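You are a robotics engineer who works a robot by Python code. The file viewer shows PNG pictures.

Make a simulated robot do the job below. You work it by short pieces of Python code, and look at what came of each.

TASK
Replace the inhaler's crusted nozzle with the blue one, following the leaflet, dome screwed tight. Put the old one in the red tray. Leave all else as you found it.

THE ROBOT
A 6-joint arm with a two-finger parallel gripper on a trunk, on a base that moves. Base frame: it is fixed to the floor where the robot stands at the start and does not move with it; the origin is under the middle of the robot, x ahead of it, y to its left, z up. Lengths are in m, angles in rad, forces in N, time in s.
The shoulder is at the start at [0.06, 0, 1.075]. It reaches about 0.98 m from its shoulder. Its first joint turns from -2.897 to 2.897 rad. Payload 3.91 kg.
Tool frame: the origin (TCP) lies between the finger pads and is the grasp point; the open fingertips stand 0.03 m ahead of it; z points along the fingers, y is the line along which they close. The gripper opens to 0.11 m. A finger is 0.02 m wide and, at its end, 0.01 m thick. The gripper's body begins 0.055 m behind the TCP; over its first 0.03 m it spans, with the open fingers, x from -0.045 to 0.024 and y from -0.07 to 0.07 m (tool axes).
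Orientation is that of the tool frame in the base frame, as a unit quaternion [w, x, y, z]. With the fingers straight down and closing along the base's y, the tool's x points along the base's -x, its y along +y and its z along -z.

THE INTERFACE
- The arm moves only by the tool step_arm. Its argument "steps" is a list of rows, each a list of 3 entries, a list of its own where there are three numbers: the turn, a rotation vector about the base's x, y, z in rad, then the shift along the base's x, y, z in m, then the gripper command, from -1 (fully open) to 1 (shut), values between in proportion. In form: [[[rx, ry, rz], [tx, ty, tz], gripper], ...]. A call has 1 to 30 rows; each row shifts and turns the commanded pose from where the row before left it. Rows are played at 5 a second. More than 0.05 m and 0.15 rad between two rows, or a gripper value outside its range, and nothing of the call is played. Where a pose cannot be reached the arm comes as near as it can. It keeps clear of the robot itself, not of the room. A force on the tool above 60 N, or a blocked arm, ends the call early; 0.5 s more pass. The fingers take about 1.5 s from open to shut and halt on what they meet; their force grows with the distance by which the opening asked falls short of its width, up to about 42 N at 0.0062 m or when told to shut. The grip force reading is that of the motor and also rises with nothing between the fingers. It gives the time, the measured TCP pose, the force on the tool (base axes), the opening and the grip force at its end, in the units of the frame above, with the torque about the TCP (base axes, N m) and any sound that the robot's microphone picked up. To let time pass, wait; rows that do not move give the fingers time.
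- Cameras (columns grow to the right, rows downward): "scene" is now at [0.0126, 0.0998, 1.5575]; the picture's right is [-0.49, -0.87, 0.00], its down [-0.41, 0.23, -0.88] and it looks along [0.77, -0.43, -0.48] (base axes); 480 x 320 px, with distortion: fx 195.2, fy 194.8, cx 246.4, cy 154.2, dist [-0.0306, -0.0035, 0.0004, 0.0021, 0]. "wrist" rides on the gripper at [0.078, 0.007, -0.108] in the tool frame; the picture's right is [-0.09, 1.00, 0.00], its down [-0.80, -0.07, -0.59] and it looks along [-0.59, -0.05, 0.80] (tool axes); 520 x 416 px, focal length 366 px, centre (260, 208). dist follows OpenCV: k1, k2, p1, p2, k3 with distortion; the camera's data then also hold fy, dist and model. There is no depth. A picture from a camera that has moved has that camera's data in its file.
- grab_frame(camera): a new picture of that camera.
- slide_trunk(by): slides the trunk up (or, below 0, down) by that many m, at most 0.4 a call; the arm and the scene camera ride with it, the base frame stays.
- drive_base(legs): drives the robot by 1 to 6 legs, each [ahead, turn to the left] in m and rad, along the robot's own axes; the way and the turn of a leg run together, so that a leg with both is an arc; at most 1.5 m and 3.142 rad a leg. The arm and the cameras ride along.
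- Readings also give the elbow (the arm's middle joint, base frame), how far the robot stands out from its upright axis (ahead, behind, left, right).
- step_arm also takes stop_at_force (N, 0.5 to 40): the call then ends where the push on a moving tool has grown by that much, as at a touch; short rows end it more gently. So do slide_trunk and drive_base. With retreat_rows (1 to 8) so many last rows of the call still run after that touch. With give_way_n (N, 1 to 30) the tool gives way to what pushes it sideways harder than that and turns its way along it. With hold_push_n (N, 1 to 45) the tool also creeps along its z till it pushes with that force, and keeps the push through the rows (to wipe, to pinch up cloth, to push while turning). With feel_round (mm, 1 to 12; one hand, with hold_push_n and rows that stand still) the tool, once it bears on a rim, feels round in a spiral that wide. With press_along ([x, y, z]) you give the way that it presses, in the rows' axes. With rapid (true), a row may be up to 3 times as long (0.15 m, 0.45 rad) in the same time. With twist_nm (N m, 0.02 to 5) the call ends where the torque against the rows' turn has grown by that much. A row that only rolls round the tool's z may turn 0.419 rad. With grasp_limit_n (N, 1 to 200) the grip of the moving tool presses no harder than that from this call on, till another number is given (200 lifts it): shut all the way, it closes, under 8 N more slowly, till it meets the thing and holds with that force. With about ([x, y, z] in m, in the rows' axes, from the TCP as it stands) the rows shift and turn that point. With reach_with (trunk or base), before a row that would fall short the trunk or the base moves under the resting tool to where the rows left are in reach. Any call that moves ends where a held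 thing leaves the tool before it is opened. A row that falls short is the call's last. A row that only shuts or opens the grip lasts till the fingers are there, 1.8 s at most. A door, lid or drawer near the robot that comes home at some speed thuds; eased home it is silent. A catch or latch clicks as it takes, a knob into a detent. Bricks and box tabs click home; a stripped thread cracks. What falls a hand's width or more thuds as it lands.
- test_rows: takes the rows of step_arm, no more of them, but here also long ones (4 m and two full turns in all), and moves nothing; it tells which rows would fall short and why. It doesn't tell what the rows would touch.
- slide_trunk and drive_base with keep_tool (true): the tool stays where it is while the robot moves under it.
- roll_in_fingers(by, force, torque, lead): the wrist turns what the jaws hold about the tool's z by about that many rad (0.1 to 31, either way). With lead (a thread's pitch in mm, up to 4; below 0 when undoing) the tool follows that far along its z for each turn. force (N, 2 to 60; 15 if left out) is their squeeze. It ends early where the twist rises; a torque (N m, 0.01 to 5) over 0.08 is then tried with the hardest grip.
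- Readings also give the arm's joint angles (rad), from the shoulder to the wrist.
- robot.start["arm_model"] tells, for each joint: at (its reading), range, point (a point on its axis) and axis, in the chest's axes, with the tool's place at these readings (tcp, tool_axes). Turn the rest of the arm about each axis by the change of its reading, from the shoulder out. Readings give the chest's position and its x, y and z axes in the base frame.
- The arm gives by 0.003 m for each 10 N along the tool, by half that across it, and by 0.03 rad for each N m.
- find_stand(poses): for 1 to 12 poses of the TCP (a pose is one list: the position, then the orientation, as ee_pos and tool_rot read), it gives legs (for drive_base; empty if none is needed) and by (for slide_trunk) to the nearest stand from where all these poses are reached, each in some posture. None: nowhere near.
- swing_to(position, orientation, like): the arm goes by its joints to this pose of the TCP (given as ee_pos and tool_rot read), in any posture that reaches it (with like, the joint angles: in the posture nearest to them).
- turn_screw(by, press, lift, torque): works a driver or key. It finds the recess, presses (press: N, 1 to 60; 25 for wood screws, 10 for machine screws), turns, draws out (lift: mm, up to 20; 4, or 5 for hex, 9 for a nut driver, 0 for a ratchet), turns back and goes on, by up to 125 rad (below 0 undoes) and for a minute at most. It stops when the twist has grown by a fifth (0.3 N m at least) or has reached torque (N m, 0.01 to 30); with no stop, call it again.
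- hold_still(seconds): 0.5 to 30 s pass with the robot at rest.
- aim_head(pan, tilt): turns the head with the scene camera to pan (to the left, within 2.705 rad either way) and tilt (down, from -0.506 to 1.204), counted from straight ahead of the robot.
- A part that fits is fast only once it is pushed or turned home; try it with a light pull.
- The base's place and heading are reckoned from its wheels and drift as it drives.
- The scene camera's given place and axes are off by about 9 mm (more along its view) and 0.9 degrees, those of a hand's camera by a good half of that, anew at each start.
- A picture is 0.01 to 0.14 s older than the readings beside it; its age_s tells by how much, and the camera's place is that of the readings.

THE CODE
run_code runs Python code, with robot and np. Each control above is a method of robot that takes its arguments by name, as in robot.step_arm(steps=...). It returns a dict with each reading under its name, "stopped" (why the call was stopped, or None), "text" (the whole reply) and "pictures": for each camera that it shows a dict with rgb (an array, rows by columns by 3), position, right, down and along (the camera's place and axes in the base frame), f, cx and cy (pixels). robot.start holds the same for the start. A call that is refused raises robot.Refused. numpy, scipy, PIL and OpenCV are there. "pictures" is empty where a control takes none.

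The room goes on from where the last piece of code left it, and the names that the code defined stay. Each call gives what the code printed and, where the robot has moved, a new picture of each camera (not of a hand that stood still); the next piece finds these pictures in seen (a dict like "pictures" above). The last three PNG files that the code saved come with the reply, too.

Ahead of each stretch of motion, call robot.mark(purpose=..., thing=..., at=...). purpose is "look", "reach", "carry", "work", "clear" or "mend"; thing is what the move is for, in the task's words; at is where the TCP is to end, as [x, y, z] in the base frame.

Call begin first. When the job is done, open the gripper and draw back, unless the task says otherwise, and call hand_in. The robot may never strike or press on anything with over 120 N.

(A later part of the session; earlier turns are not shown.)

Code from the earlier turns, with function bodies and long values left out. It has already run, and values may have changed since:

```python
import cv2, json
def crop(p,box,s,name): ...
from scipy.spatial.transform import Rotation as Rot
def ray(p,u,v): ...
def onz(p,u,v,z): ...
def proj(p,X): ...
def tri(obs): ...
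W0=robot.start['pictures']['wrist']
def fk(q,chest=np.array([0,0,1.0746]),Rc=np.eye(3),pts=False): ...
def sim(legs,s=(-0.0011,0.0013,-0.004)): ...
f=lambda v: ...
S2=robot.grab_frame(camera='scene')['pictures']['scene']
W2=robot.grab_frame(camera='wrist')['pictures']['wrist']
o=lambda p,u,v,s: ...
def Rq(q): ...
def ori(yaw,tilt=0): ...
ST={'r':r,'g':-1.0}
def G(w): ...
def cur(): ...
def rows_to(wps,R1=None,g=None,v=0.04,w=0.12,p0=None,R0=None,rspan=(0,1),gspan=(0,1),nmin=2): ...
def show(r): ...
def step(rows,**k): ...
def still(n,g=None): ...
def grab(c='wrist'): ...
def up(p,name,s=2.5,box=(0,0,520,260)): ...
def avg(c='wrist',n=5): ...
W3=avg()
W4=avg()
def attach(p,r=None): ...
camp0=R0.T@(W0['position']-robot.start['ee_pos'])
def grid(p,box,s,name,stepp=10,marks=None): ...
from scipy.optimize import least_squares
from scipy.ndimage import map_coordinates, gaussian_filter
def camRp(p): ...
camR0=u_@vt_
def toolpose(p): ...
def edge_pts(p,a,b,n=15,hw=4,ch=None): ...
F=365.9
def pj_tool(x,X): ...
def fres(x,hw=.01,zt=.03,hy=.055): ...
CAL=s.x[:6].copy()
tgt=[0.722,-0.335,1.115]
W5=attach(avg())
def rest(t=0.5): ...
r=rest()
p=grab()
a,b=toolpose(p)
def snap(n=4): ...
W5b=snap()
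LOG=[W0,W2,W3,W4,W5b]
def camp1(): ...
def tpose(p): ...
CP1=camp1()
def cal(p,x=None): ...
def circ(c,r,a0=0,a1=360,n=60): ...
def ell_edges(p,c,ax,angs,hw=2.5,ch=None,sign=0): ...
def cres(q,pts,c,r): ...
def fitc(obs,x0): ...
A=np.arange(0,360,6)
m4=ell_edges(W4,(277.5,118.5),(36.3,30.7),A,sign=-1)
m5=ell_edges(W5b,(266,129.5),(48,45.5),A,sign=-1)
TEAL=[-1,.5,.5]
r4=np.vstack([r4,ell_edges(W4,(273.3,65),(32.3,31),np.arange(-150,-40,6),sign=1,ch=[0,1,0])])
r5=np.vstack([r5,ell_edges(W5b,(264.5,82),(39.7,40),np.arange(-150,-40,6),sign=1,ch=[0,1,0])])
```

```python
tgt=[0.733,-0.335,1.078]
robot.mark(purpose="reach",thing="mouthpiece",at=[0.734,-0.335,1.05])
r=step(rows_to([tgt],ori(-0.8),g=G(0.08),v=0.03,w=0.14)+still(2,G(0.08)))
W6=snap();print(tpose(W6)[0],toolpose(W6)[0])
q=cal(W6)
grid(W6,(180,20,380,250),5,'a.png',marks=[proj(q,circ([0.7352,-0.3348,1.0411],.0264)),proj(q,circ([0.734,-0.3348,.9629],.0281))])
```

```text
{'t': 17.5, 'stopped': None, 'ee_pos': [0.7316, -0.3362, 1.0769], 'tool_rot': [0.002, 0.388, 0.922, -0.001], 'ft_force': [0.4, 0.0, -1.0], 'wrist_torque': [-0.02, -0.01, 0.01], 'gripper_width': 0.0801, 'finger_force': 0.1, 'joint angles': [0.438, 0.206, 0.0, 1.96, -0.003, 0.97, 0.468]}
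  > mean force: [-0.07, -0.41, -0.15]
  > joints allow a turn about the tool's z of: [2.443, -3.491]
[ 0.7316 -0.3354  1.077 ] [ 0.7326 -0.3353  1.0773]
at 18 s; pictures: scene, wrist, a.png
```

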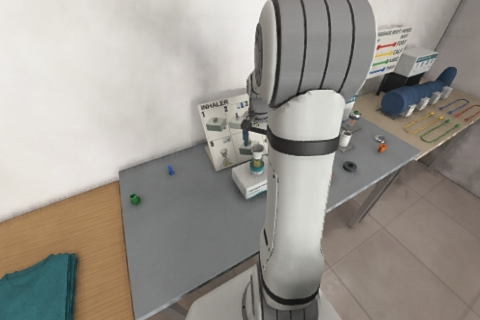

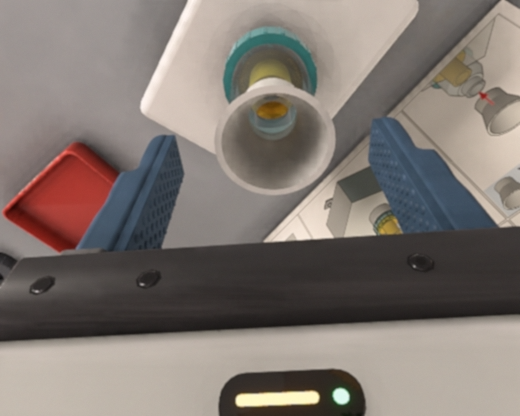

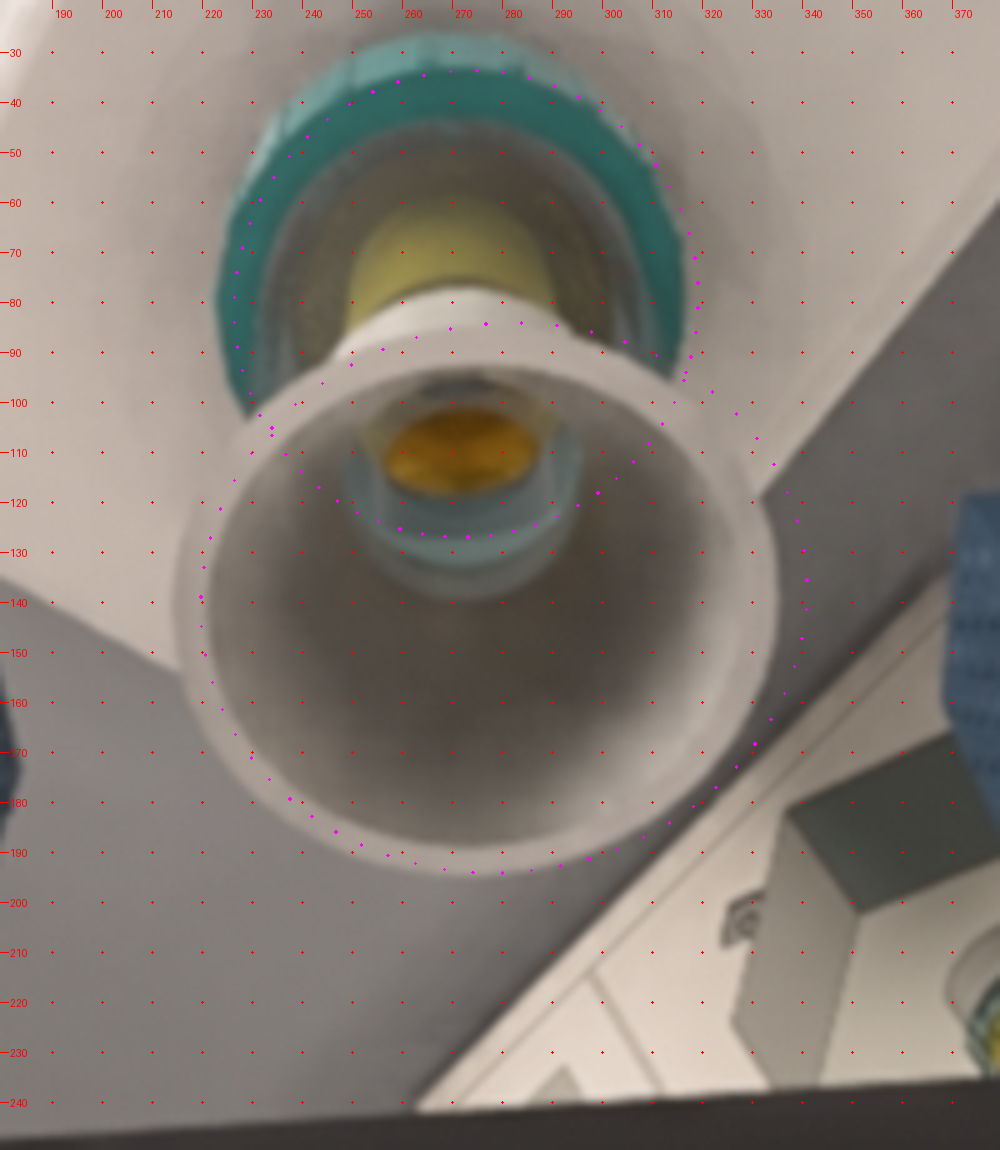

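```python
m6=ell_edges(W6,(274.7,139.5),(60.6,55),np.r_[np.arange(-50,100,5),np.arange(100,165,5),np.arange(215,235,5)],sign=-1)
m6=np.vstack([m6,ell_edges(W6,(274.7,139.5),(60.6,55),np.arange(170,212,5),sign=1)])
r6=ell_edges(W6,(269.5,79),(46.6,46),np.r_[np.arange(-205,-165,5),np.arange(-15,20,5)],ch=TEAL,sign=-1);r6=np.vstack([r6,ell_edges(W6,(269.5,79),(46.6,46),np.arange(-150,-40,6),sign=1,ch=[0,1,0])])
print(fitc([(W5b,m5),(W6,m6)],[.724,-.335,1.058,.024]));print(fitc([(W5b,r5),(W6,r6)],[.724,-.335,.98,.027]))
grid(W5b,(160,150,400,250),6,'a.png');grid(W6,(320,0,520,230),5,'b.png');grid(W6,(200,20,350,200),6,'c.png',marks=[m6,r6])
```

```text
(array([ 0.7317, -0.3347,  1.0466,  0.0254]), np.float64(0.954438202789892))
(array([ 0.7314, -0.3346,  0.9686,  0.0275]), np.float64(0.7171454923618559))
at 18 s; pictures: a.png, b.png, c.png
```

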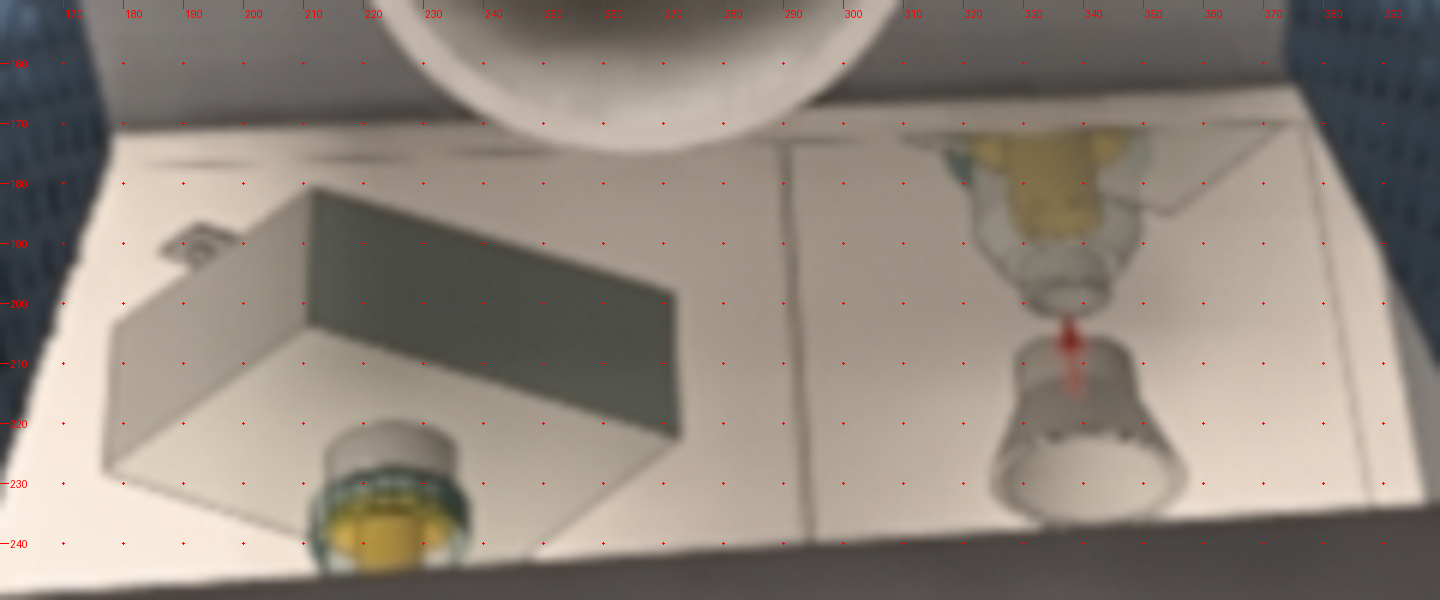

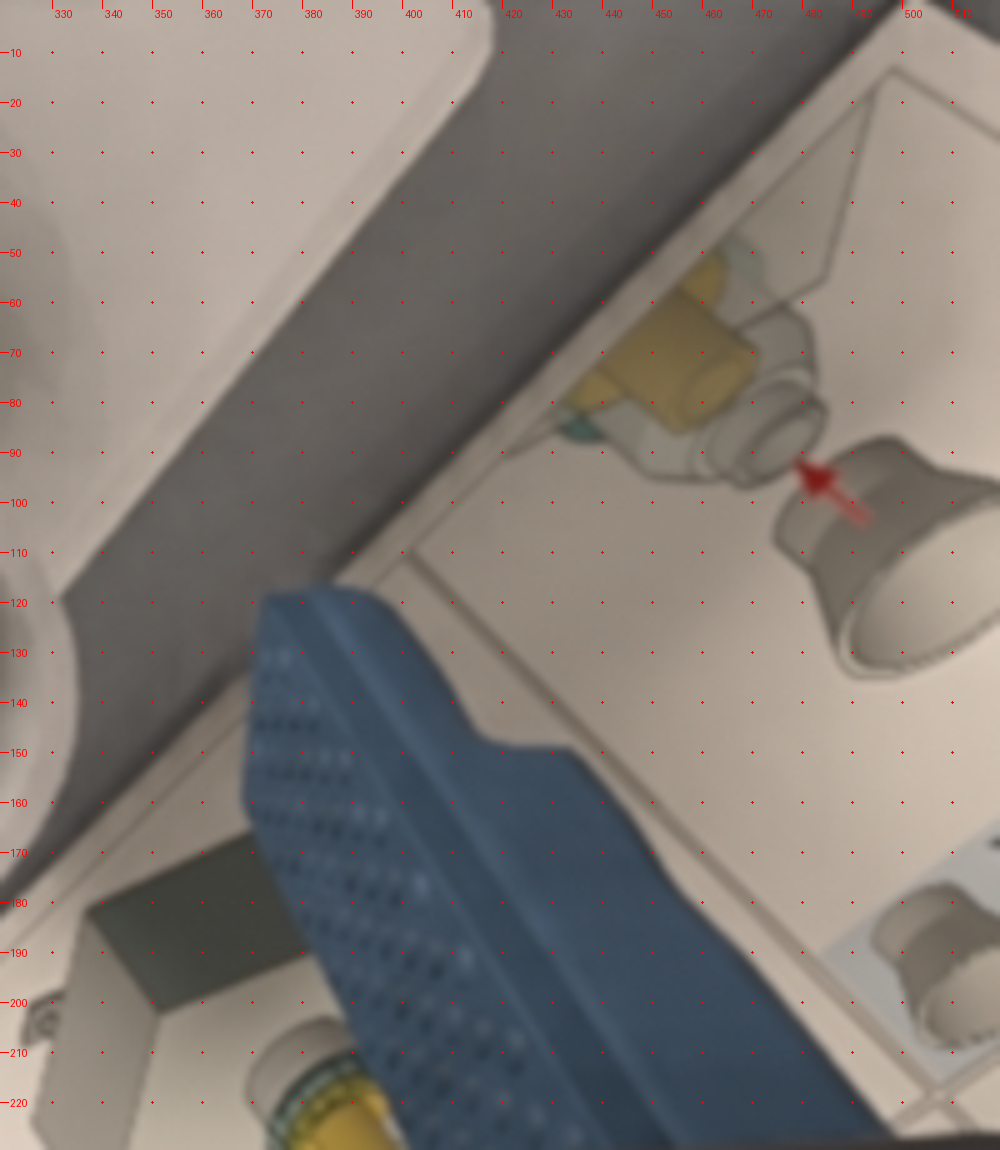

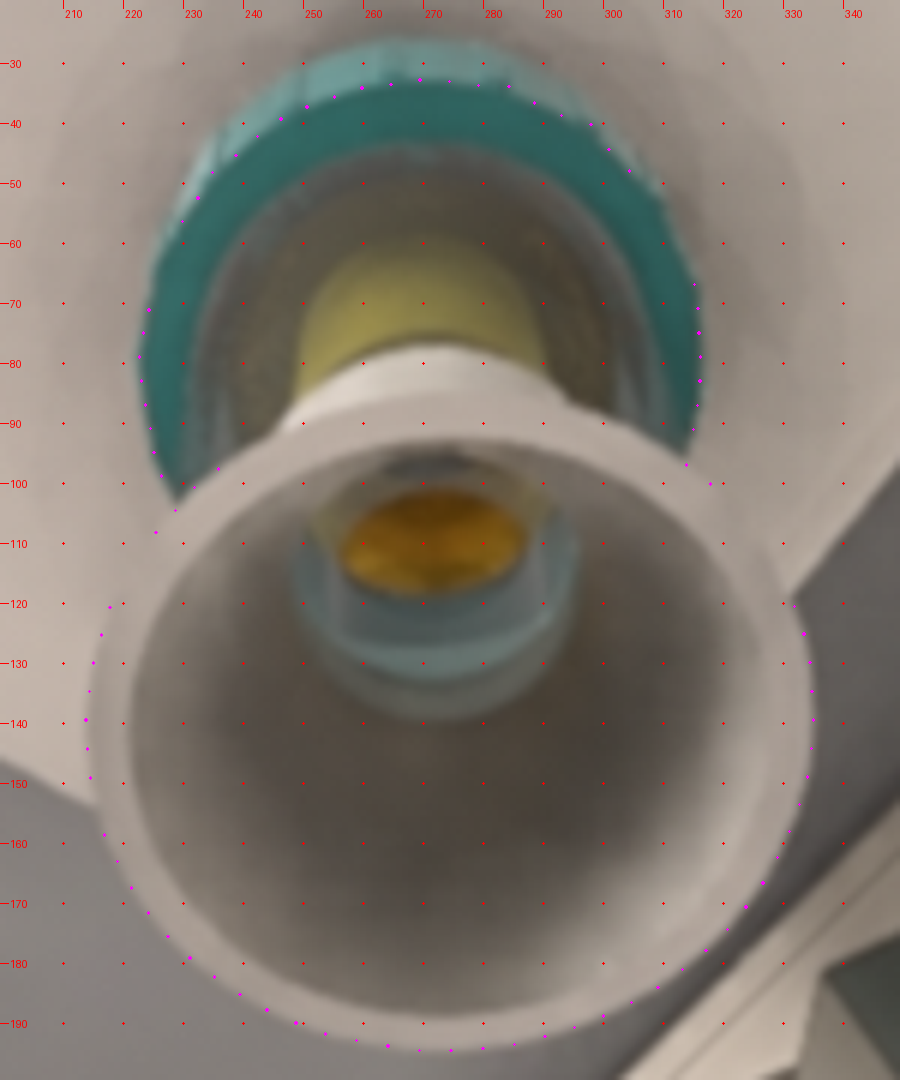

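```python
VIEWS={'3':(W3,3.),'4':(W4,3.),'5':(W5b,1.),'6':(W6,1.)}
PTS=[{'3':(296,18.5),'4':(223.3,153.2),'5':(210.8,203.7),'6':(351.7,202.3)},
{'3':(351,36.3),'4':(276.5,169.3),'5':(273,222.7)},
{'3':(268.5,43),'4':(195.7,174.7),'5':(176.5,228)},
{'3':(239.3,39),'4':(169.2,171)},
{'3':(408,19.5),'4':(331.5,155.5),'5':(337.7,205.3),'6':(482.6,95.3)},
{'3':(143.3,44.3),'4':(75.3,175)},
{'4':(223.5,132.5),'5':(211.7,180.4),'6':(336.3,181.8)},
{'4':(346,136.3),'5':(354.3,185.2),'6':(484.6,55.7)},
{'4':(292.5,126),'5':(290.3,173.3),'6':(401.7,110)},
{'3':(267,18.5),'4':(195.7,153),'5':(178,204),'6':(325.7,224)}]
PTS[8].pop('4')
CIRC=[([('4',m4),('5',m5),('6',m6)],[1.046,.0255]),([('4',r4),('5',r5),('6',r6)],[.968,.0275])]
def BA(verbose=True,free_f=False):
    keys=list(VIEWS);nv=len(keys)
    X0=[tri([(cal(VIEWS[k][0]),*uv) for k,uv in P_.items()])[0] for P_ in PTS]
    x0=np.r_[CAL,.0094,.732,-.335,np.zeros(6*nv),np.ravel([c[1] for c in CIRC]),np.ravel(X0)]
    base={k:tpose(VIEWS[k][0]) for k in keys}
    def cams(x):
        out={}
        for i,k in enumerate(keys):
            d=x[9+6*i:15+6*i];tp,Rt=base[k];Rt=Rot.from_rotvec(d[:3]).as_matrix()@Rt;tp=tp+d[3:]
            R=Rt@camR0@Rot.from_rotvec(x[:3]).as_matrix();out[k]={'position':tp+Rt@(camp0+x[3:6]),'right':R[:,0],'down':R[:,1],'along':R[:,2]}
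        return out
    def f(x):
        C=cams(x);res=[fres(x[:6],x[6])/0.5,x[:3]/.008,x[3:6]/.006]
        for i,k in enumerate(keys): d=x[9+6*i:15+6*i];res+=[d[:3]/(.0015*VIEWS[k][1]),d[3:]/(.0004*VIEWS[k][1])]
        j=9+6*nv
        for ob,_ in CIRC:
            for k,e in ob: res.append(cres(C[k],e,np.r_[x[7:9],x[j]],x[j+1])/0.8)
            j+=2
        for P_ in PTS:
            for k,uv in P_.items():
                c=C[k];d=x[j:j+3]-c['position'];res.append((np.array([d@c['right'],d@c['down']])/(d@c['along'])*F+[260,208]-uv)/0.4)
            j+=3
        return np.concatenate(res)
    s=least_squares(f,x0,loss='soft_l1',x_scale=.001);x=s.x
    sd=np.sqrt(np.diag(np.linalg.inv(s.jac.T@s.jac)))
    if verbose:
        print('cost',s.cost,len(s.fun));print('cal',x[:7],'sd',sd[:7]);print('axis',x[7:9],sd[7:9])
        for i,k in enumerate(keys): print(k,x[9+6*i:15+6*i])
        j=9+6*nv;print('circ',x[j:j+2*len(CIRC)],sd[j:j+2*len(CIRC)]);print(x[j+2*len(CIRC):].reshape(-1,3))
    return x
x=BA()
```

```text
cost 30.375581905607035 413
cal [-0.0022  0.0035 -0.0017 -0.0069 -0.0067 -0.0005  0.0094] sd [0.0024 0.002  0.0015 0.0003 0.0003 0.0003 0.0001]
axis [ 0.7324 -0.3349] [0.0008 0.0003]
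3 [-0.0002  0.0104  0.0006 -0.0007 -0.     -0.0005]
4 [-0.0023  0.0009  0.0015  0.0004  0.0005  0.0002]
5 [-0.0001  0.0003 -0.0003 -0.0004 -0.0001 -0.0003]
6 [-0.0001 -0.0009  0.0002  0.0005  0.      0.0003]
circ [1.0457 0.0257 0.9661 0.0278] [0.0012 0.0002 0.0018 0.0002]
[[ 0.8895 -0.3907  0.8909]
 [ 0.8987 -0.3212  0.9125]
 [ 0.9043 -0.4262  0.9167]
 [ 0.9093 -0.463   0.9038]
 [ 0.8846 -0.2501  0.8999]
 [ 0.912  -0.5855  0.9093]
 [ 0.8724 -0.3908  0.8695]
 [ 0.8742 -0.2283  0.8739]
 [ 0.8668 -0.3007  0.8612]
 [ 0.8903 -0.4274  0.89  ]]
at 18 s; pictures: none, as the robot has not moved
```

```python
CAL=x[:6].copy();AXIS=x[7:9].copy()
def goto(p,R=None,g=None,via=None,settle=2,**k):
    kk={a:k.pop(a) for a in ('v','w','rspan','gspan','p0','nmin') if a in k}
    wps=([] if via is None else list(via))+[p]
    rows=rows_to(wps,R,g,**kk);rows+=still(settle,rows[-1][2])
    return step(rows,**k)
p0=tpose(W6)[0]+[.0003,0,.0002]
rows=rows_to([[*AXIS,1.045]],ori(-0.8),G(0.066),v=0.015,p0=p0)+still(1,G(0.066))
r=step(rows)
r=step(still(1,1.0)+still(2,1.0),grasp_limit_n=28)
W7=snap();print(tpose(W7)[0])
```

```text
{'t': 18.6, 'stopped': None, 'ee_pos': [0.7333, -0.338, 1.0439], 'tool_rot': [0.0, 0.388, 0.922, 0.0], 'ft_force': [0.5, 0.0, 1.3], 'wrist_torque': [-0.02, -0.03, -0.01], 'gripper_width': 0.0659, 'finger_force': 0.1, 'joint angles': [0.438, 0.253, 0.0, 1.997, -0.003, 0.892, 0.468]}
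  > joints allow a turn about the tool's z of: [2.443, -3.491]
{'t': 20.2, 'stopped': None, 'ee_pos': [0.7336, -0.3381, 1.0442], 'tool_rot': [0.0, 0.388, 0.922, 0.0], 'ft_force': [-0.4, 0.1, 1.0], 'wrist_torque': [-0.02, 0.02, -0.01], 'gripper_width': 0.0503, 'finger_force': 25.5, 'joint angles': [0.438, 0.253, 0.0, 1.997, -0.003, 0.894, 0.469]}
  > mean force: [-0.01, -0.28, 0.09]
  > joints allow a turn about the tool's z of: [2.443, -3.491]
[ 0.7334 -0.3366  1.0444]
at 20 s; pictures: scene, wrist
```

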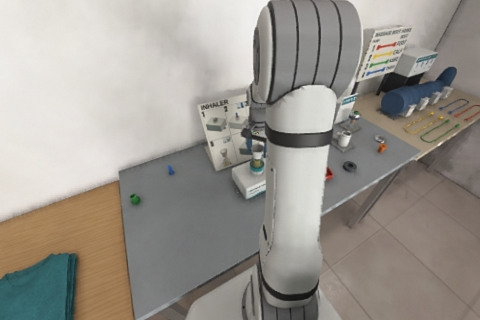

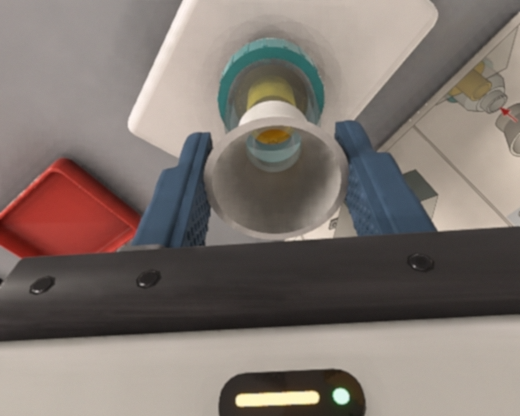

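```python
CP1=camp1()
def tpose(p):
    _,Rt=toolpose(p);return p['position']-Rt@CP1,Rt
r7=ell_edges(W7,(271.5,97),(53,51),np.r_[np.arange(-200,-165,5),np.arange(-15,15,5)],ch=TEAL,sign=-1,hw=3.5);r7=np.vstack([r7,ell_edges(W7,(271.5,97),(53,51),np.arange(-150,-40,6),sign=1,ch=[0,1,0],hw=3.5)])
VIEWS['7']=(W7,1.);CIRC[1][0].append(('7',r7))
x=BA();CAL=x[:6].copy();AXIS=x[7:9].copy()
print(CP1,tpose(W7)[0])
grid(W7,(180,20,380,250),5,'a.png',marks=[r7,proj(cal(W7),circ([*AXIS,1.0457],.0257))])
print('leaf corner',tri([(cal(W4),373,116.5),(cal(W5b),375.5,163.6)]),tri([(cal(W4),62.5,130),(cal(W5),27.7,178.5)]))
for z in(.84,.85,.86): print(z,'blue',onz(S2,171.3,173,z),onz(cal(W5b),514,215,z+.005))
```

```text
cost 37.72375467382983 451
cal [-0.0022  0.0036 -0.0017 -0.0069 -0.0067 -0.0005  0.0094] sd [0.0024 0.002  0.0015 0.0003 0.0003 0.0003 0.0001]
axis [ 0.7327 -0.3352] [0.0006 0.0003]
3 [-0.0007  0.0115  0.0004 -0.0007 -0.0001 -0.0005]
4 [-0.0024  0.001   0.0017 -0.0001  0.0006  0.0004]
5 [ 0.0001  0.0004 -0.0002 -0.0013  0.0001 -0.0003]
6 [-0.0002 -0.0008  0.0002  0.0006 -0.0002  0.0003]
7 [-0.     -0.0001 -0.      0.0001 -0.      0.    ]
circ [1.0452 0.0258 0.9654 0.0279] [0.001  0.0002 0.0015 0.0002]
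[[ 0.8901 -0.391   0.8903]
 [ 0.8994 -0.3214  0.9117]
 [ 0.9047 -0.4265  0.9162]
 [ 0.9097 -0.4634  0.9034]
 [ 0.8854 -0.2501  0.8989]
 [ 0.9122 -0.5858  0.9091]
 [ 0.873  -0.3911  0.8687]
 [ 0.875  -0.2282  0.8729]
 [ 0.8674 -0.3008  0.8604]
 [ 0.8909 -0.4278  0.8894]]
[ 0.078   0.0075 -0.1093] [ 0.7333 -0.3357  1.0446]
leaf corner (array([ 0.8653, -0.193 ,  0.842 ]), [array([-3.6, -0. ]), array([ 4.1, -0. ])]) (array([ 0.8838, -0.6123,  0.8507]), [array([-0.5,  0.8]), array([ 0.7, -0.9])])
0.84 blue [0.9434 0.0067 0.84  ] [ 0.9385 -0.0017  0.845 ]
0.85 blue [0.9333 0.0053 0.85  ] [ 0.9309 -0.0106  0.855 ]
0.86 blue [0.9232 0.0039 0.86  ] [ 0.9234 -0.0195  0.865 ]
at 20 s; pictures: a.png
```

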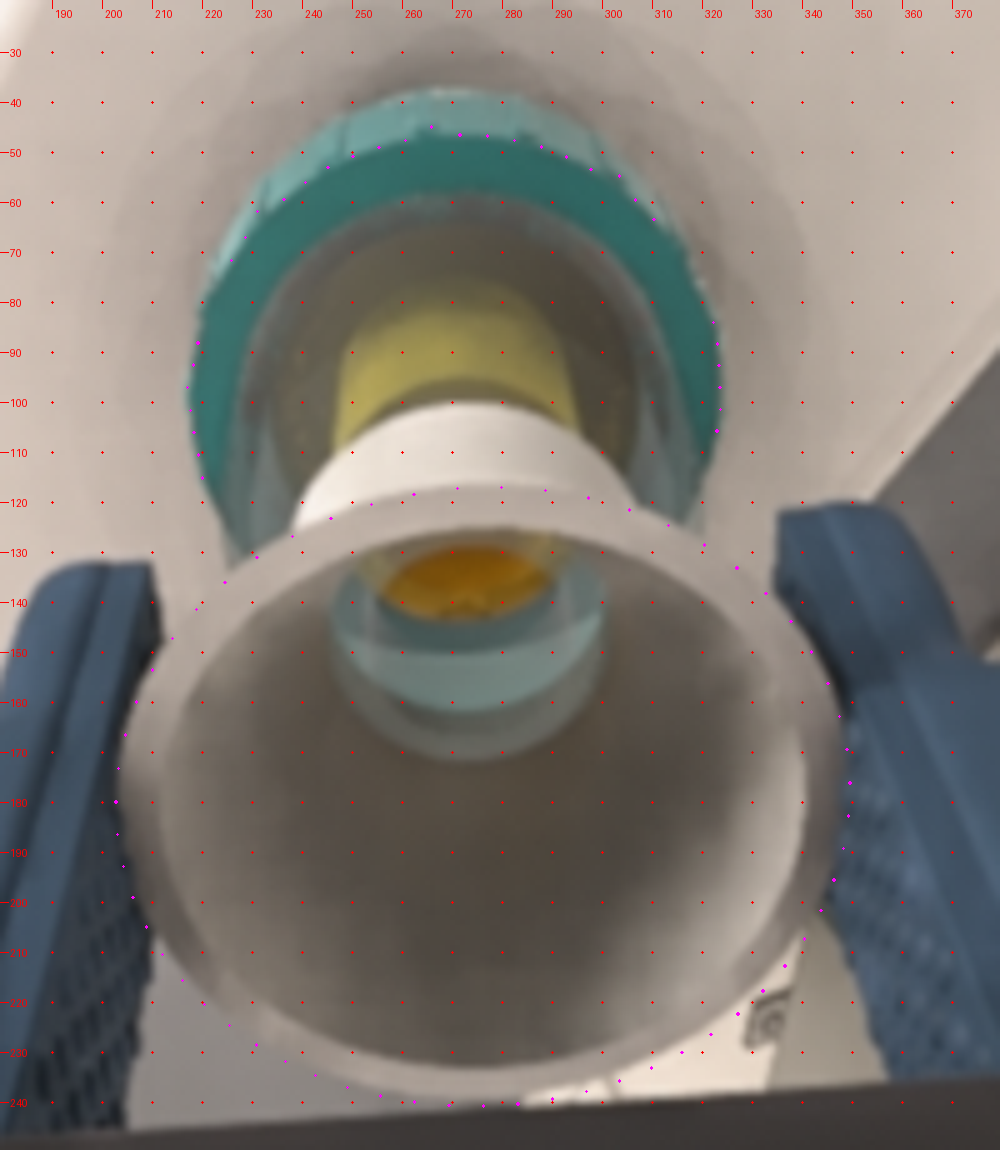

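```python
def zr(p,u,v,r,c=None,near=True):
    c=AXIS if c is None else np.array(c)
    o_,d=ray(cal(p),u,v);a=d[:2]@d[:2];b=2*d[:2]@(o_[:2]-c);cc=(o_[:2]-c)@(o_[:2]-c)-r*r
    t=(-b+(-1 if near else 1)*np.sqrt(max(b*b-4*a*cc,0)))/(2*a);return (o_+t*d)[2]
for rr_ in(.014,.015,.016): print(rr_,zr(W7,272,100,rr_),zr(W4,275.5,71.7,rr_))
for rr_ in(.0275,): print('ring bottom',zr(W7,270,37.5,rr_),zr(W4,273,24.8,rr_))
for rr_ in(.022,.023,.024): print('cup bottom',zr(W4,272,19,rr_))
MP_HOME=tpose(W7)[0].copy()
robot.mark(purpose="work",thing="mouthpiece",at=[0.7333,-0.3357,1.085])
r=step([[[0,0,0],[0,0,d],1.0] for d in(.003,.004,.005,.005,.005,.006,.006,.006)],stop_at_force=25)
W8=snap();grid(W8,(180,20,380,250),4,'a.png')
```

```text
0.014 0.9993204139647964 1.0011092822887178
0.015 1.002027403457203 1.0030235307596909
0.016 1.004733926995912 1.004936602791469
ring bottom 0.9439218990673722 0.9469990334338909
cup bottom 0.920088018801243
cup bottom 0.9227428780318208
cup bottom 0.9253959544118556
{'t': 22.4, 'stopped': None, 'ee_pos': [0.7326, -0.3358, 1.0834], 'tool_rot': [0.0, 0.388, 0.922, 0.0], 'ft_force': [0.0, 0.2, -0.5], 'wrist_torque': [0.02, 0.0, -0.01], 'gripper_width': 0.0503, 'finger_force': 24.2, 'joint angles': [0.438, 0.201, 0.0, 1.944, -0.002, 0.998, 0.469]}
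  > joints allow a turn about the tool's z of: [2.443, -3.491]
  > heard: pop
at 22 s; pictures: scene, wrist, a.png
```

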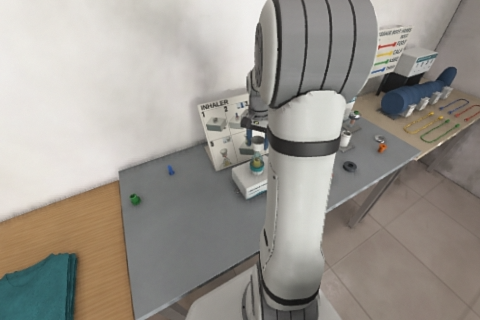

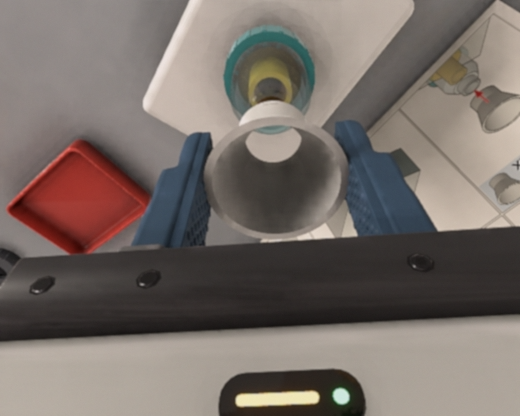

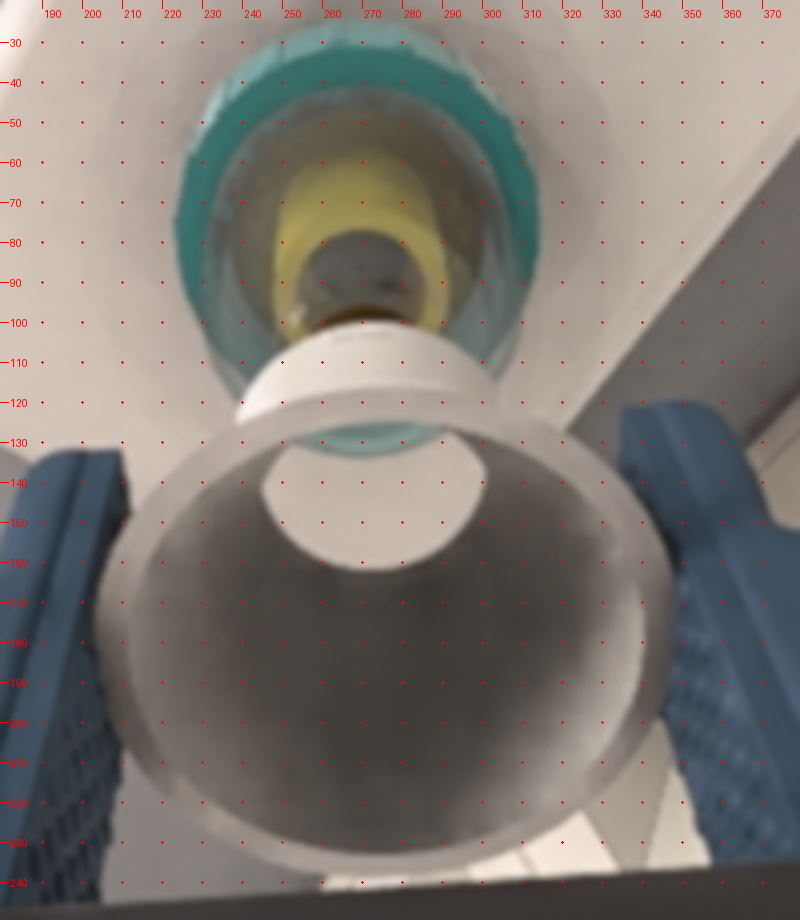

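```python
def cur():
    p=grab();ST['last']=p;t,R=tpose(p);return t,Rot.from_matrix(R)
robot.mark(purpose="carry",thing="mouthpiece",at=[0.63,-0.15,0.889])
r=goto([0.63,-0.15,0.903],ori(-0.8),via=[[0.70,-0.275,1.085],[0.635,-0.16,1.0]],settle=0)
r=step([[[0,0,0],[0,0,-.003],1.0]]*9,stop_at_force=2.0)
W9=snap();print(tpose(W9)[0])
```

```text
{'t': 25.3, 'stopped': None, 'ee_pos': [0.6296, -0.1513, 0.9027], 'tool_rot': [-0.002, 0.39, 0.921, 0.001], 'ft_force': [0.8, -0.4, -1.0], 'wrist_torque': [0.0, 0.04, 0.0], 'gripper_width': 0.0503, 'finger_force': 25.1, 'joint angles': [-0.01, 0.316, 0.0, 2.477, 0.012, 0.349, 0.909]}
  > joints allow a turn about the tool's z of: [2.094, -3.84]
{'t': 27.3, 'stopped': "stopped in row 7: the force on the tool changed by as much as was asked; the commanded pose now lies on the row's line, as far along as the tool got", 'ee_pos': [0.6303, -0.1504, 0.889], 'tool_rot': [-0.001, 0.39, 0.921, 0.001], 'ft_force': [0.2, 0.8, 1.0], 'wrist_torque': [0.01, -0.01, 0.0], 'gripper_width': 0.0499, 'finger_force': 24.6, 'joint angles': [-0.012, 0.361, 0.0, 2.478, 0.012, 0.302, 0.909]}
  > joints allow a turn about the tool's z of: [2.094, -3.84]
  > stopped in row 7: the force on the tool changed by as much as was asked; the commanded pose now lies on the row's line, as far along as the tool got
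[ 0.6297 -0.1512  0.8877]
at 27 s; pictures: scene, wrist
```

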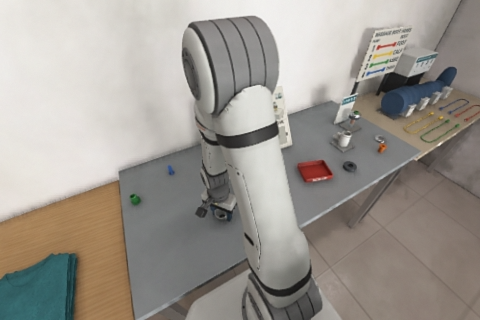

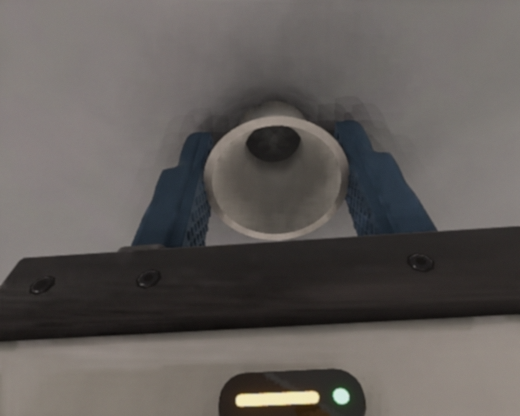

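```python
MP_TAB=tpose(W9)[0].copy()
robot.mark(purpose="clear",thing="mouthpiece",at=[0.63,-0.15,0.95])
r=step(still(1,G(0.072)))
robot.mark(purpose="reach",thing="dome",at=[0.7327,-0.3352,0.978])
pc=cur()[0]
r=goto([*AXIS,1.035],ori(-0.8),G(0.08),via=[pc+[0,0,.04],pc+[0.008,-0.015,.12],[0.70,-0.28,1.075],[0.7315,-0.333,1.06]])
W10=snap();print(tpose(W10)[0]);grid(W10,(190,20,360,220),5,'a.png',marks=[proj(cal(W10),circ([*AXIS,.9654],.0279))])
```

```text
{'t': 28.0, 'stopped': None, 'ee_pos': [0.6303, -0.1504, 0.8888], 'tool_rot': [-0.001, 0.39, 0.921, 0.001], 'ft_force': [1.0, 0.0, 1.2], 'wrist_torque': [-0.03, -0.03, 0.01], 'gripper_width': 0.0721, 'finger_force': 0.0, 'joint angles': [-0.012, 0.361, 0.0, 2.478, 0.012, 0.3, 0.909]}
  > mean force: [0.23, 0.3, 0.3]
  > joints allow a turn about the tool's z of: [2.094, -3.84]
{'t': 31.3, 'stopped': None, 'ee_pos': [0.7338, -0.3346, 1.0374], 'tool_rot': [-0.001, 0.39, 0.921, 0.003], 'ft_force': [0.1, -1.3, 0.2], 'wrist_torque': [-0.01, 0.0, 0.0], 'gripper_width': 0.0788, 'finger_force': 0.1, 'joint angles': [0.438, 0.265, 0.0, 2.005, 0.007, 0.874, 0.466]}
  > mean force: [0.32, -0.32, -0.06]
  > joints allow a turn about the tool's z of: [2.443, -3.491]
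[ 0.7329 -0.3339  1.0357]
at 31 s; pictures: scene, wrist, a.png
```

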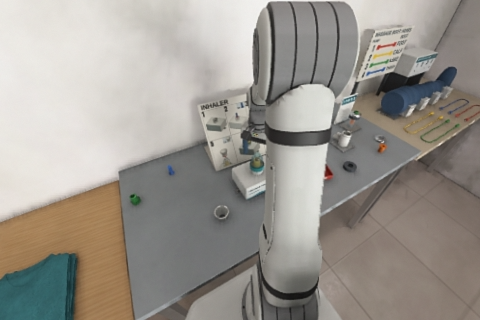

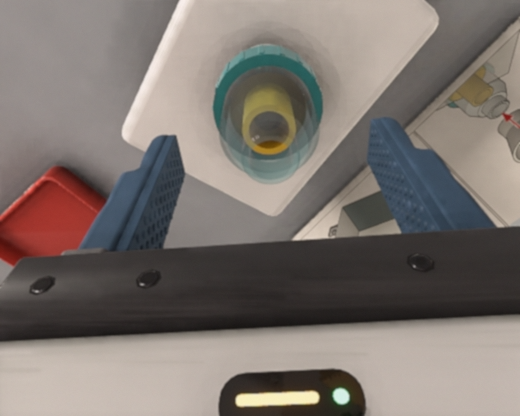

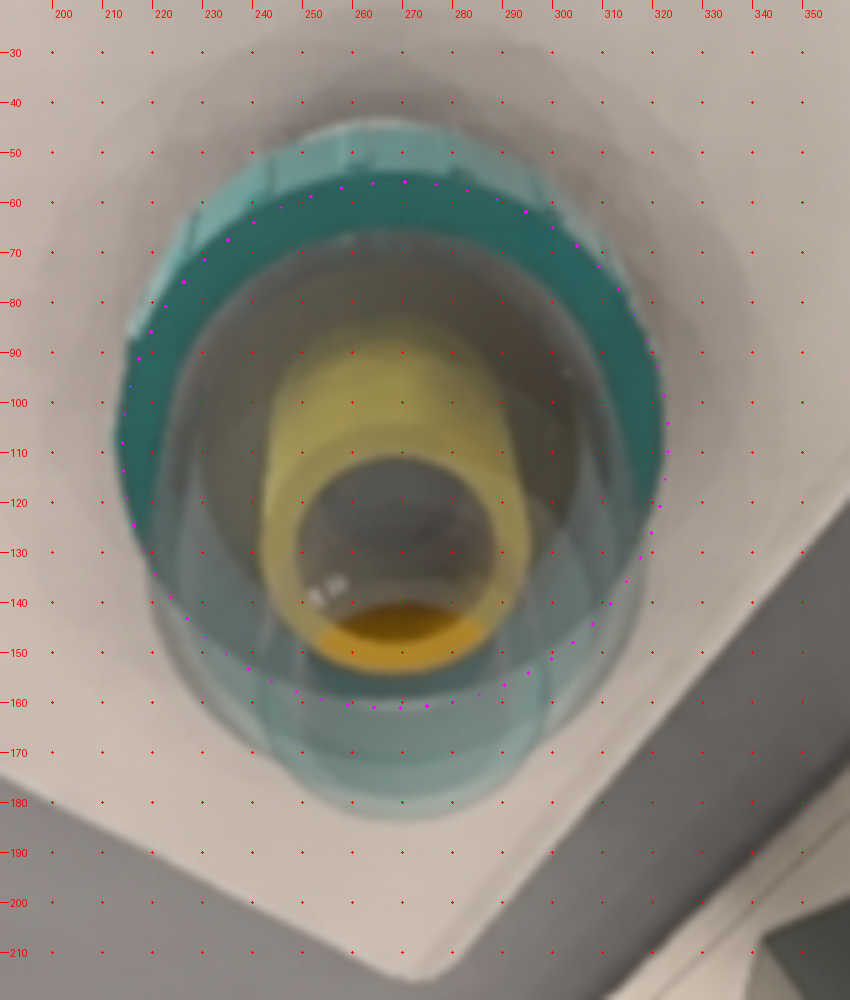

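```python
def edges_model(p,c,r,angs,hw=3,ch=None,sign=0,mind=0.25):
    # angs in degrees in the picture (0 right, 90 down)
    uv=proj(cal(p),circ(c,r,n=200));e=cv2.fitEllipse(uv.astype(np.float32));c0=np.array(e[0])
    an=np.degrees(np.arctan2(*(uv-c0).T[::-1]))
    im=p['rgb'].astype(float);im=im.mean(2) if ch is None else im@np.array(ch,float)
    s=np.arange(-hw,hw+.01,.1);out=[]
    for a in angs:
        i=np.argmin(np.abs((an-a+180)%360-180));q=uv[i];d=uv[(i+1)%199]-uv[(i-1)%199];d/=np.linalg.norm(d);nn=np.array([d[1],-d[0]]);nn*=np.sign(nn@(q-c0))
        pr=np.mean([map_coordinates(im,[(q+k*d)[1]+s*nn[1],(q+k*d)[0]+s*nn[0]],order=3) for k in(-1,0,1)],0)
        g=np.gradient(pr);g=np.abs(g) if sign==0 else g*sign;j=g.argmax()
        if j<2 or j>len(s)-3 or g[j]<mind: continue
        w=np.where((g>0.6*g[j])&(abs(s-s[j])<1.5),g-0.6*g[j],0);out.append(q+nn*(w@s/w.sum()))
    return np.array(out)
def fit_xy(p,e,z,r,c0=None,free_r=False):
    c0=AXIS if c0 is None else c0;q=cal(p)
    s=least_squares(lambda x:cres(q,e,np.r_[x[:2],z],x[2] if free_r else r),np.r_[c0[:2],r],loss='soft_l1',f_scale=.4,x_scale=.001);return s.x,np.std(s.fun)
def fit_zr(p,e,z,r,c0=None):
    c0=AXIS if c0 is None else c0;q=cal(p)
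    s=least_squares(lambda x:cres(q,e,np.r_[c0[:2],x[0]],x[1]),[z,r],loss='soft_l1',f_scale=.4,x_scale=.001);return s.x,np.std(s.fun)
def ring_edges(p,c,hw=4):
    return np.vstack([edges_model(p,c,.0279,np.r_[np.arange(-205,-165,4),np.arange(-15,22,4)],hw,TEAL,-1),edges_model(p,c,.0279,np.arange(-150,-40,5),hw,[0,1,0],1)])
e=ring_edges(W10,[*AXIS,.9654]);c,sd=fit_xy(W10,e,.9654,.0279);print(c,sd,fit_xy(W10,e,.9654,.0279,free_r=True),'offset',c[:2]-tpose(W10)[0][:2])
print('neck top',fit_zr(W10,np.array([[270,183.7],[250,176.7],[290,176.5],[241.3,159.5],[298.7,158]]),1.018,.011,c))
print('baffle top outer',fit_zr(W10,np.array([[268,154.3],[241.5,129],[295.5,128],[268,104.3]]),1.0,.011,c))
print('baffle top inner',fit_zr(W10,np.array([[268,148],[248.5,129],[289,128],[268,110.5]]),1.0,.011,c))
print('ring bottom',zr(W10,267,43.5,.0277,c[:2]))
```

```text
[ 0.7317 -0.3347  0.0279] 0.47178525791089043 (array([ 0.7316, -0.3347,  0.0278]), np.float64(0.461225271996812)) offset [-0.0013 -0.0008]
neck top (array([1.0162, 0.0115]), np.float64(0.18460986513700064))
baffle top outer (array([0.9885, 0.0124]), np.float64(0.13554005310232994))
baffle top inner (array([0.988 , 0.0093]), np.float64(0.136853691055709))
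ring bottom 0.9436209968914633
at 31 s; pictures: none, as the robot has not moved
```

```python
r=goto([c[0],c[1],0.977],ori(-0.8),G(0.068),v=0.02)
W11=snap();t=tpose(W11)[0]
e=ring_edges(W11,[*AXIS,.9654],5);c,sd=fit_xy(W11,e,.9654,.0279);print(t,c,sd,fit_xy(W11,e,.9654,.0279,free_r=True),'offset',c[:2]-t[:2])
grid(W11,(170,60,380,250),5,'a.png',marks=[e])
```

```text
{'t': 32.8, 'stopped': None, 'ee_pos': [0.7314, -0.3359, 0.979], 'tool_rot': [0.0, 0.391, 0.921, -0.001], 'ft_force': [0.0, 0.0, 1.0], 'wrist_torque': [0.01, -0.01, 0.02], 'gripper_width': 0.068, 'finger_force': 0.0, 'joint angles': [0.438, 0.353, 0.0, 2.072, -0.003, 0.717, 0.473]}
  > mean force: [0.09, -0.22, 0.0]
  > joints allow a turn about the tool's z of: [2.443, -3.491]
[ 0.7294 -0.3353  0.9773] [ 0.7311 -0.3348  0.0279] 1.3930086347803137 (array([ 0.7309, -0.3345,  0.0275]), np.float64(1.465326262739525)) offset [0.0018 0.0006]
at 33 s; pictures: scene, wrist, a.png
```

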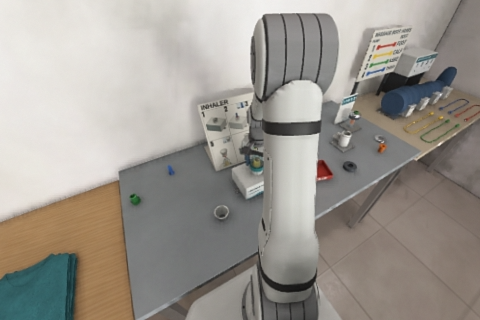

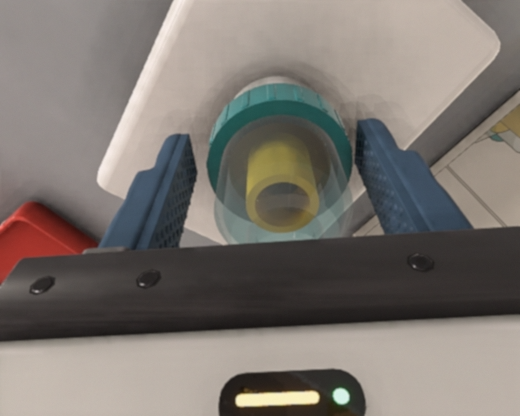

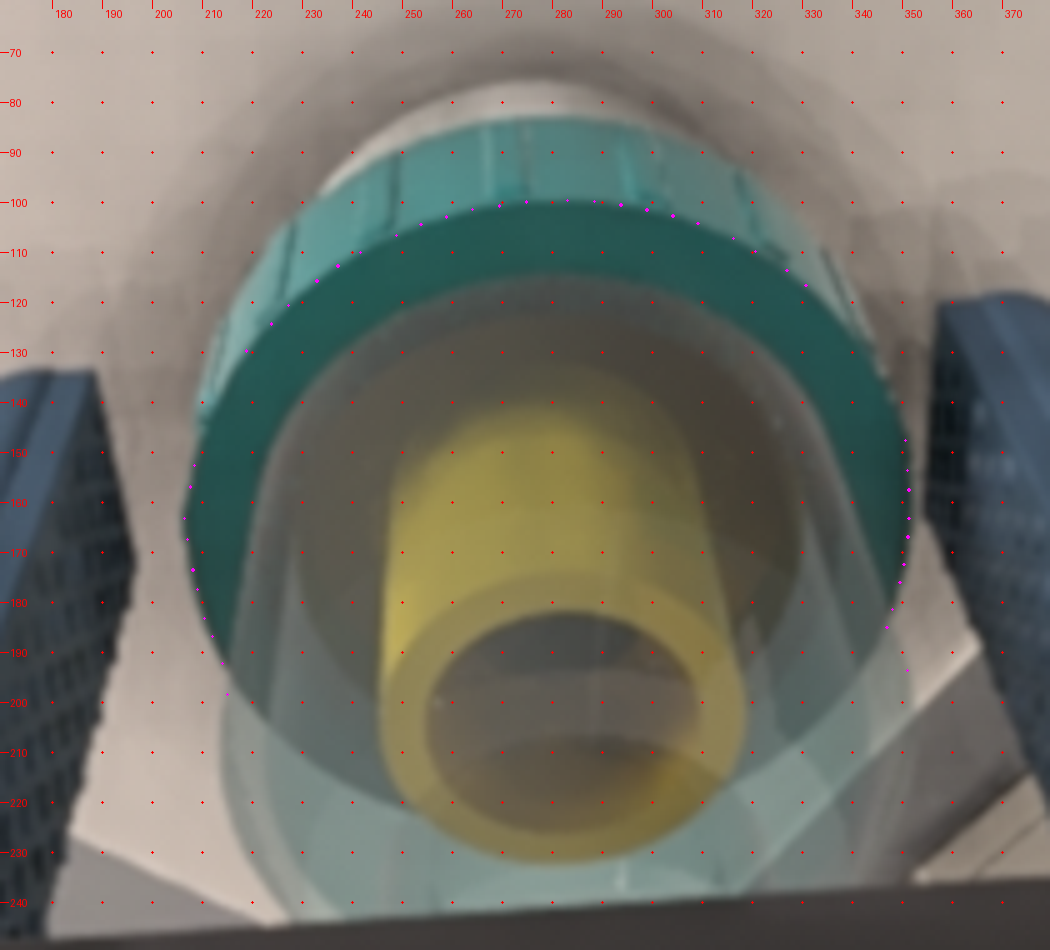

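```python
def nudge(d,g=None,n=1,settle=2,rv=(0,0,0),**k):
    g=ST['g'] if g is None else g
    return step([[[a/n for a in rv],[float(a)/n for a in d],g]]*n+still(settle,g),**k)
r=nudge([0.0017,0.0005,0],G(0.063))
W12=snap();t=tpose(W12)[0]
e=ring_edges(W12,[*c[:2],.9654],4);c,sd=fit_xy(W12,e,.9654,.0279);print(t,c,sd,'offset',c[:2]-t[:2])
if np.linalg.norm(c[:2]-t[:2])<0.0012:
    robot.mark(purpose="work",thing="dome",at=[0.7327,-0.3352,0.984])
    r=robot.roll_in_fingers(by=-15,force=25,torque=1.5,lead=-3);ST['r']=r;show(r)
    W13=snap();print(tpose(W13)[0]);grid(W13,(170,60,380,250),5,'a.png')
```

```text
{'t': 33.5, 'stopped': None, 'ee_pos': [0.7335, -0.3342, 0.9781], 'tool_rot': [0.0, 0.391, 0.921, -0.001], 'ft_force': [-0.6, -0.7, -0.4], 'wrist_torque': [0.03, 0.01, 0.01], 'gripper_width': 0.0629, 'finger_force': 0.0, 'joint angles': [0.435, 0.356, 0.0, 2.066, -0.003, 0.719, 0.476]}
  > mean force: [0.23, -0.23, -0.26]
  > joints allow a turn about the tool's z of: [2.443, -3.491]
[ 0.7318 -0.3347  0.9776] [ 0.7316 -0.3354  0.0279] 0.6188111787296279 offset [-0.0001 -0.0007]
{'t': 95.0, 'stopped': None, 'ee_pos': [0.7313, -0.3349, 0.9839], 'tool_rot': [-0.006, 0.727, -0.687, 0.002], 'ft_force': [-0.1, 0.7, 0.7], 'wrist_torque': [0.0, 0.01, 0.0], 'gripper_width': 0.0707, 'finger_force': 0.0, 'joint angles': [0.442, 0.342, 0.0, 2.066, 0.01, 0.724, -1.967]}
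  > mean force: [-0.17, -0.06, -0.06]
  > fingers rolled: -14.992
  > strokes: 6
[ 0.7332 -0.3347  0.9832]
at 95 s; pictures: scene, wrist, a.png
```

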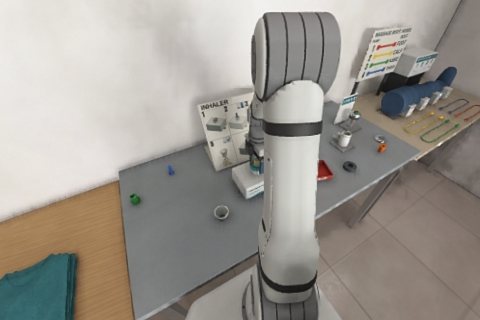

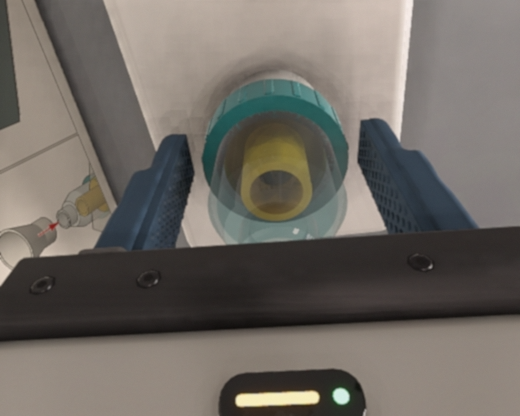

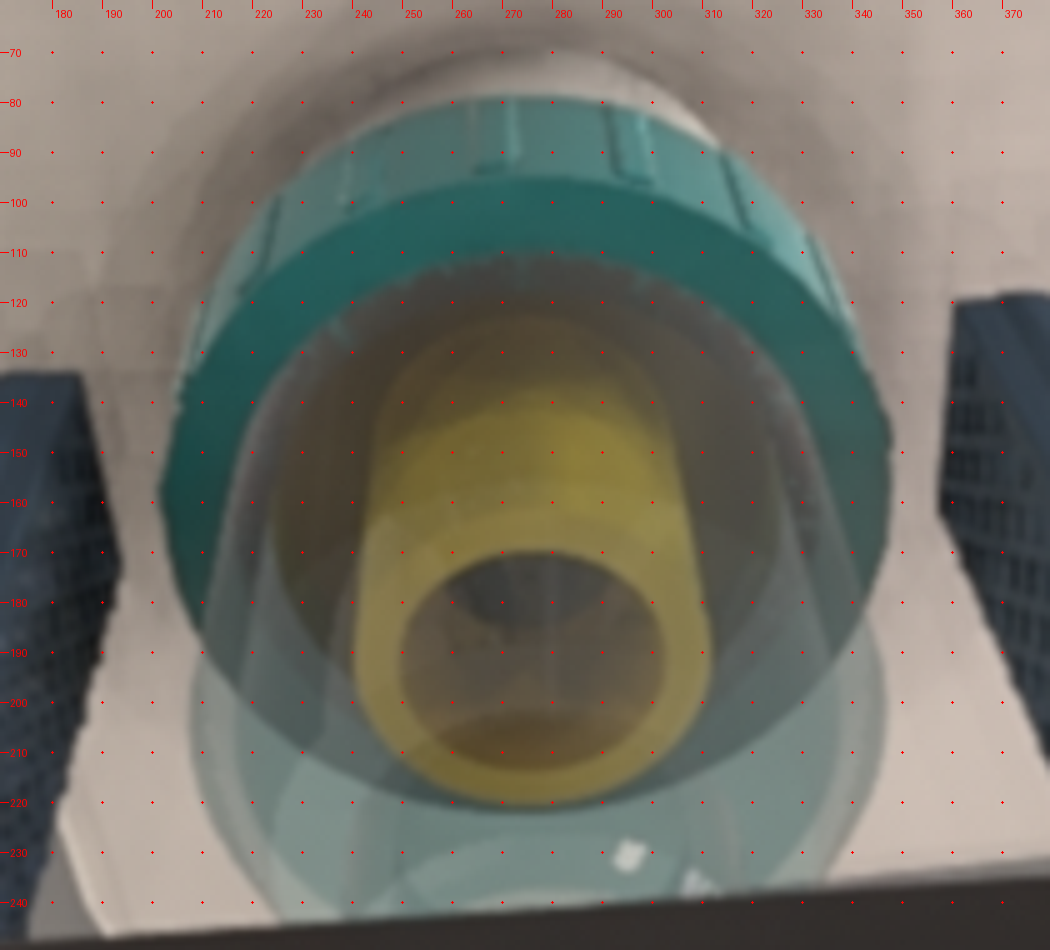

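```python
print(r['text'])
YEL=[.5,.5,-1]
def baf(p,c0,hw=5):
    e=edges_model(p,[*c0[:2],.988],.0093,np.r_[np.arange(-180,0,10)],hw,[1,1,-1],1);return fit_xy(p,e,.988,.0093,c0),e
for p in (W12,W13):
    t=tpose(p)[0]
    (c,sd),e1=baf(p,t[:2]);(c,sd),e1=baf(p,c,3)
    z0=.9654 if p is W12 else .971
    e=ring_edges(p,[*c[:2],z0],5);print(t,'baffle centre',c,sd,'ring z,r',fit_zr(p,e,z0,.0279,c))
grid(W13,(170,60,380,250),5,'a.png',marks=[e,e1])
```

```text
t: 95.0
ee_pos: [0.7313, -0.3349, 0.9839]
tool_rot: [-0.006, 0.727, -0.687, 0.002]
ft_force: [-0.1, 0.7, 0.7]
mean force: [-0.17, -0.06, -0.06]
wrist_torque: [0.0, 0.01, 0.0]
gripper_width: 0.0707
finger_force: 0.0
joint angles: [0.442, 0.342, 0.0, 2.066, 0.01, 0.724, -1.967]
elbow: [0.472, -0.2469, 1.4406]
trunk travel left (down, up): [-0.5, 0.11]
robot x, y, heading: [0.2505, -0.2002, 0.107]
stands out: [0.522, 0.26, 0.263, 0.293]
chest position: [0.2491, -0.1966, 1.074]
chest axes: [[0.9942, 0.1074, -0.0001], [-0.1074, 0.9942, 0.0], [0.0001, 0.0, 1.0]]
head pan, tilt: [-0.497, 0.75]
fingers rolled: -14.992
strokes: 6
[ 0.7318 -0.3347  0.9776] baffle centre [ 0.7317 -0.3355  0.0093] 0.13076007567637973 ring z,r (array([0.965 , 0.0279]), np.float64(0.5861610407673313))
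[ 0.7332 -0.3347  0.9832] baffle centre [ 0.7333 -0.3351  0.0093] 0.14567714668461618 ring z,r (array([0.9694, 0.0279]), np.float64(1.2733039223784437))
at 95 s; pictures: a.png
```

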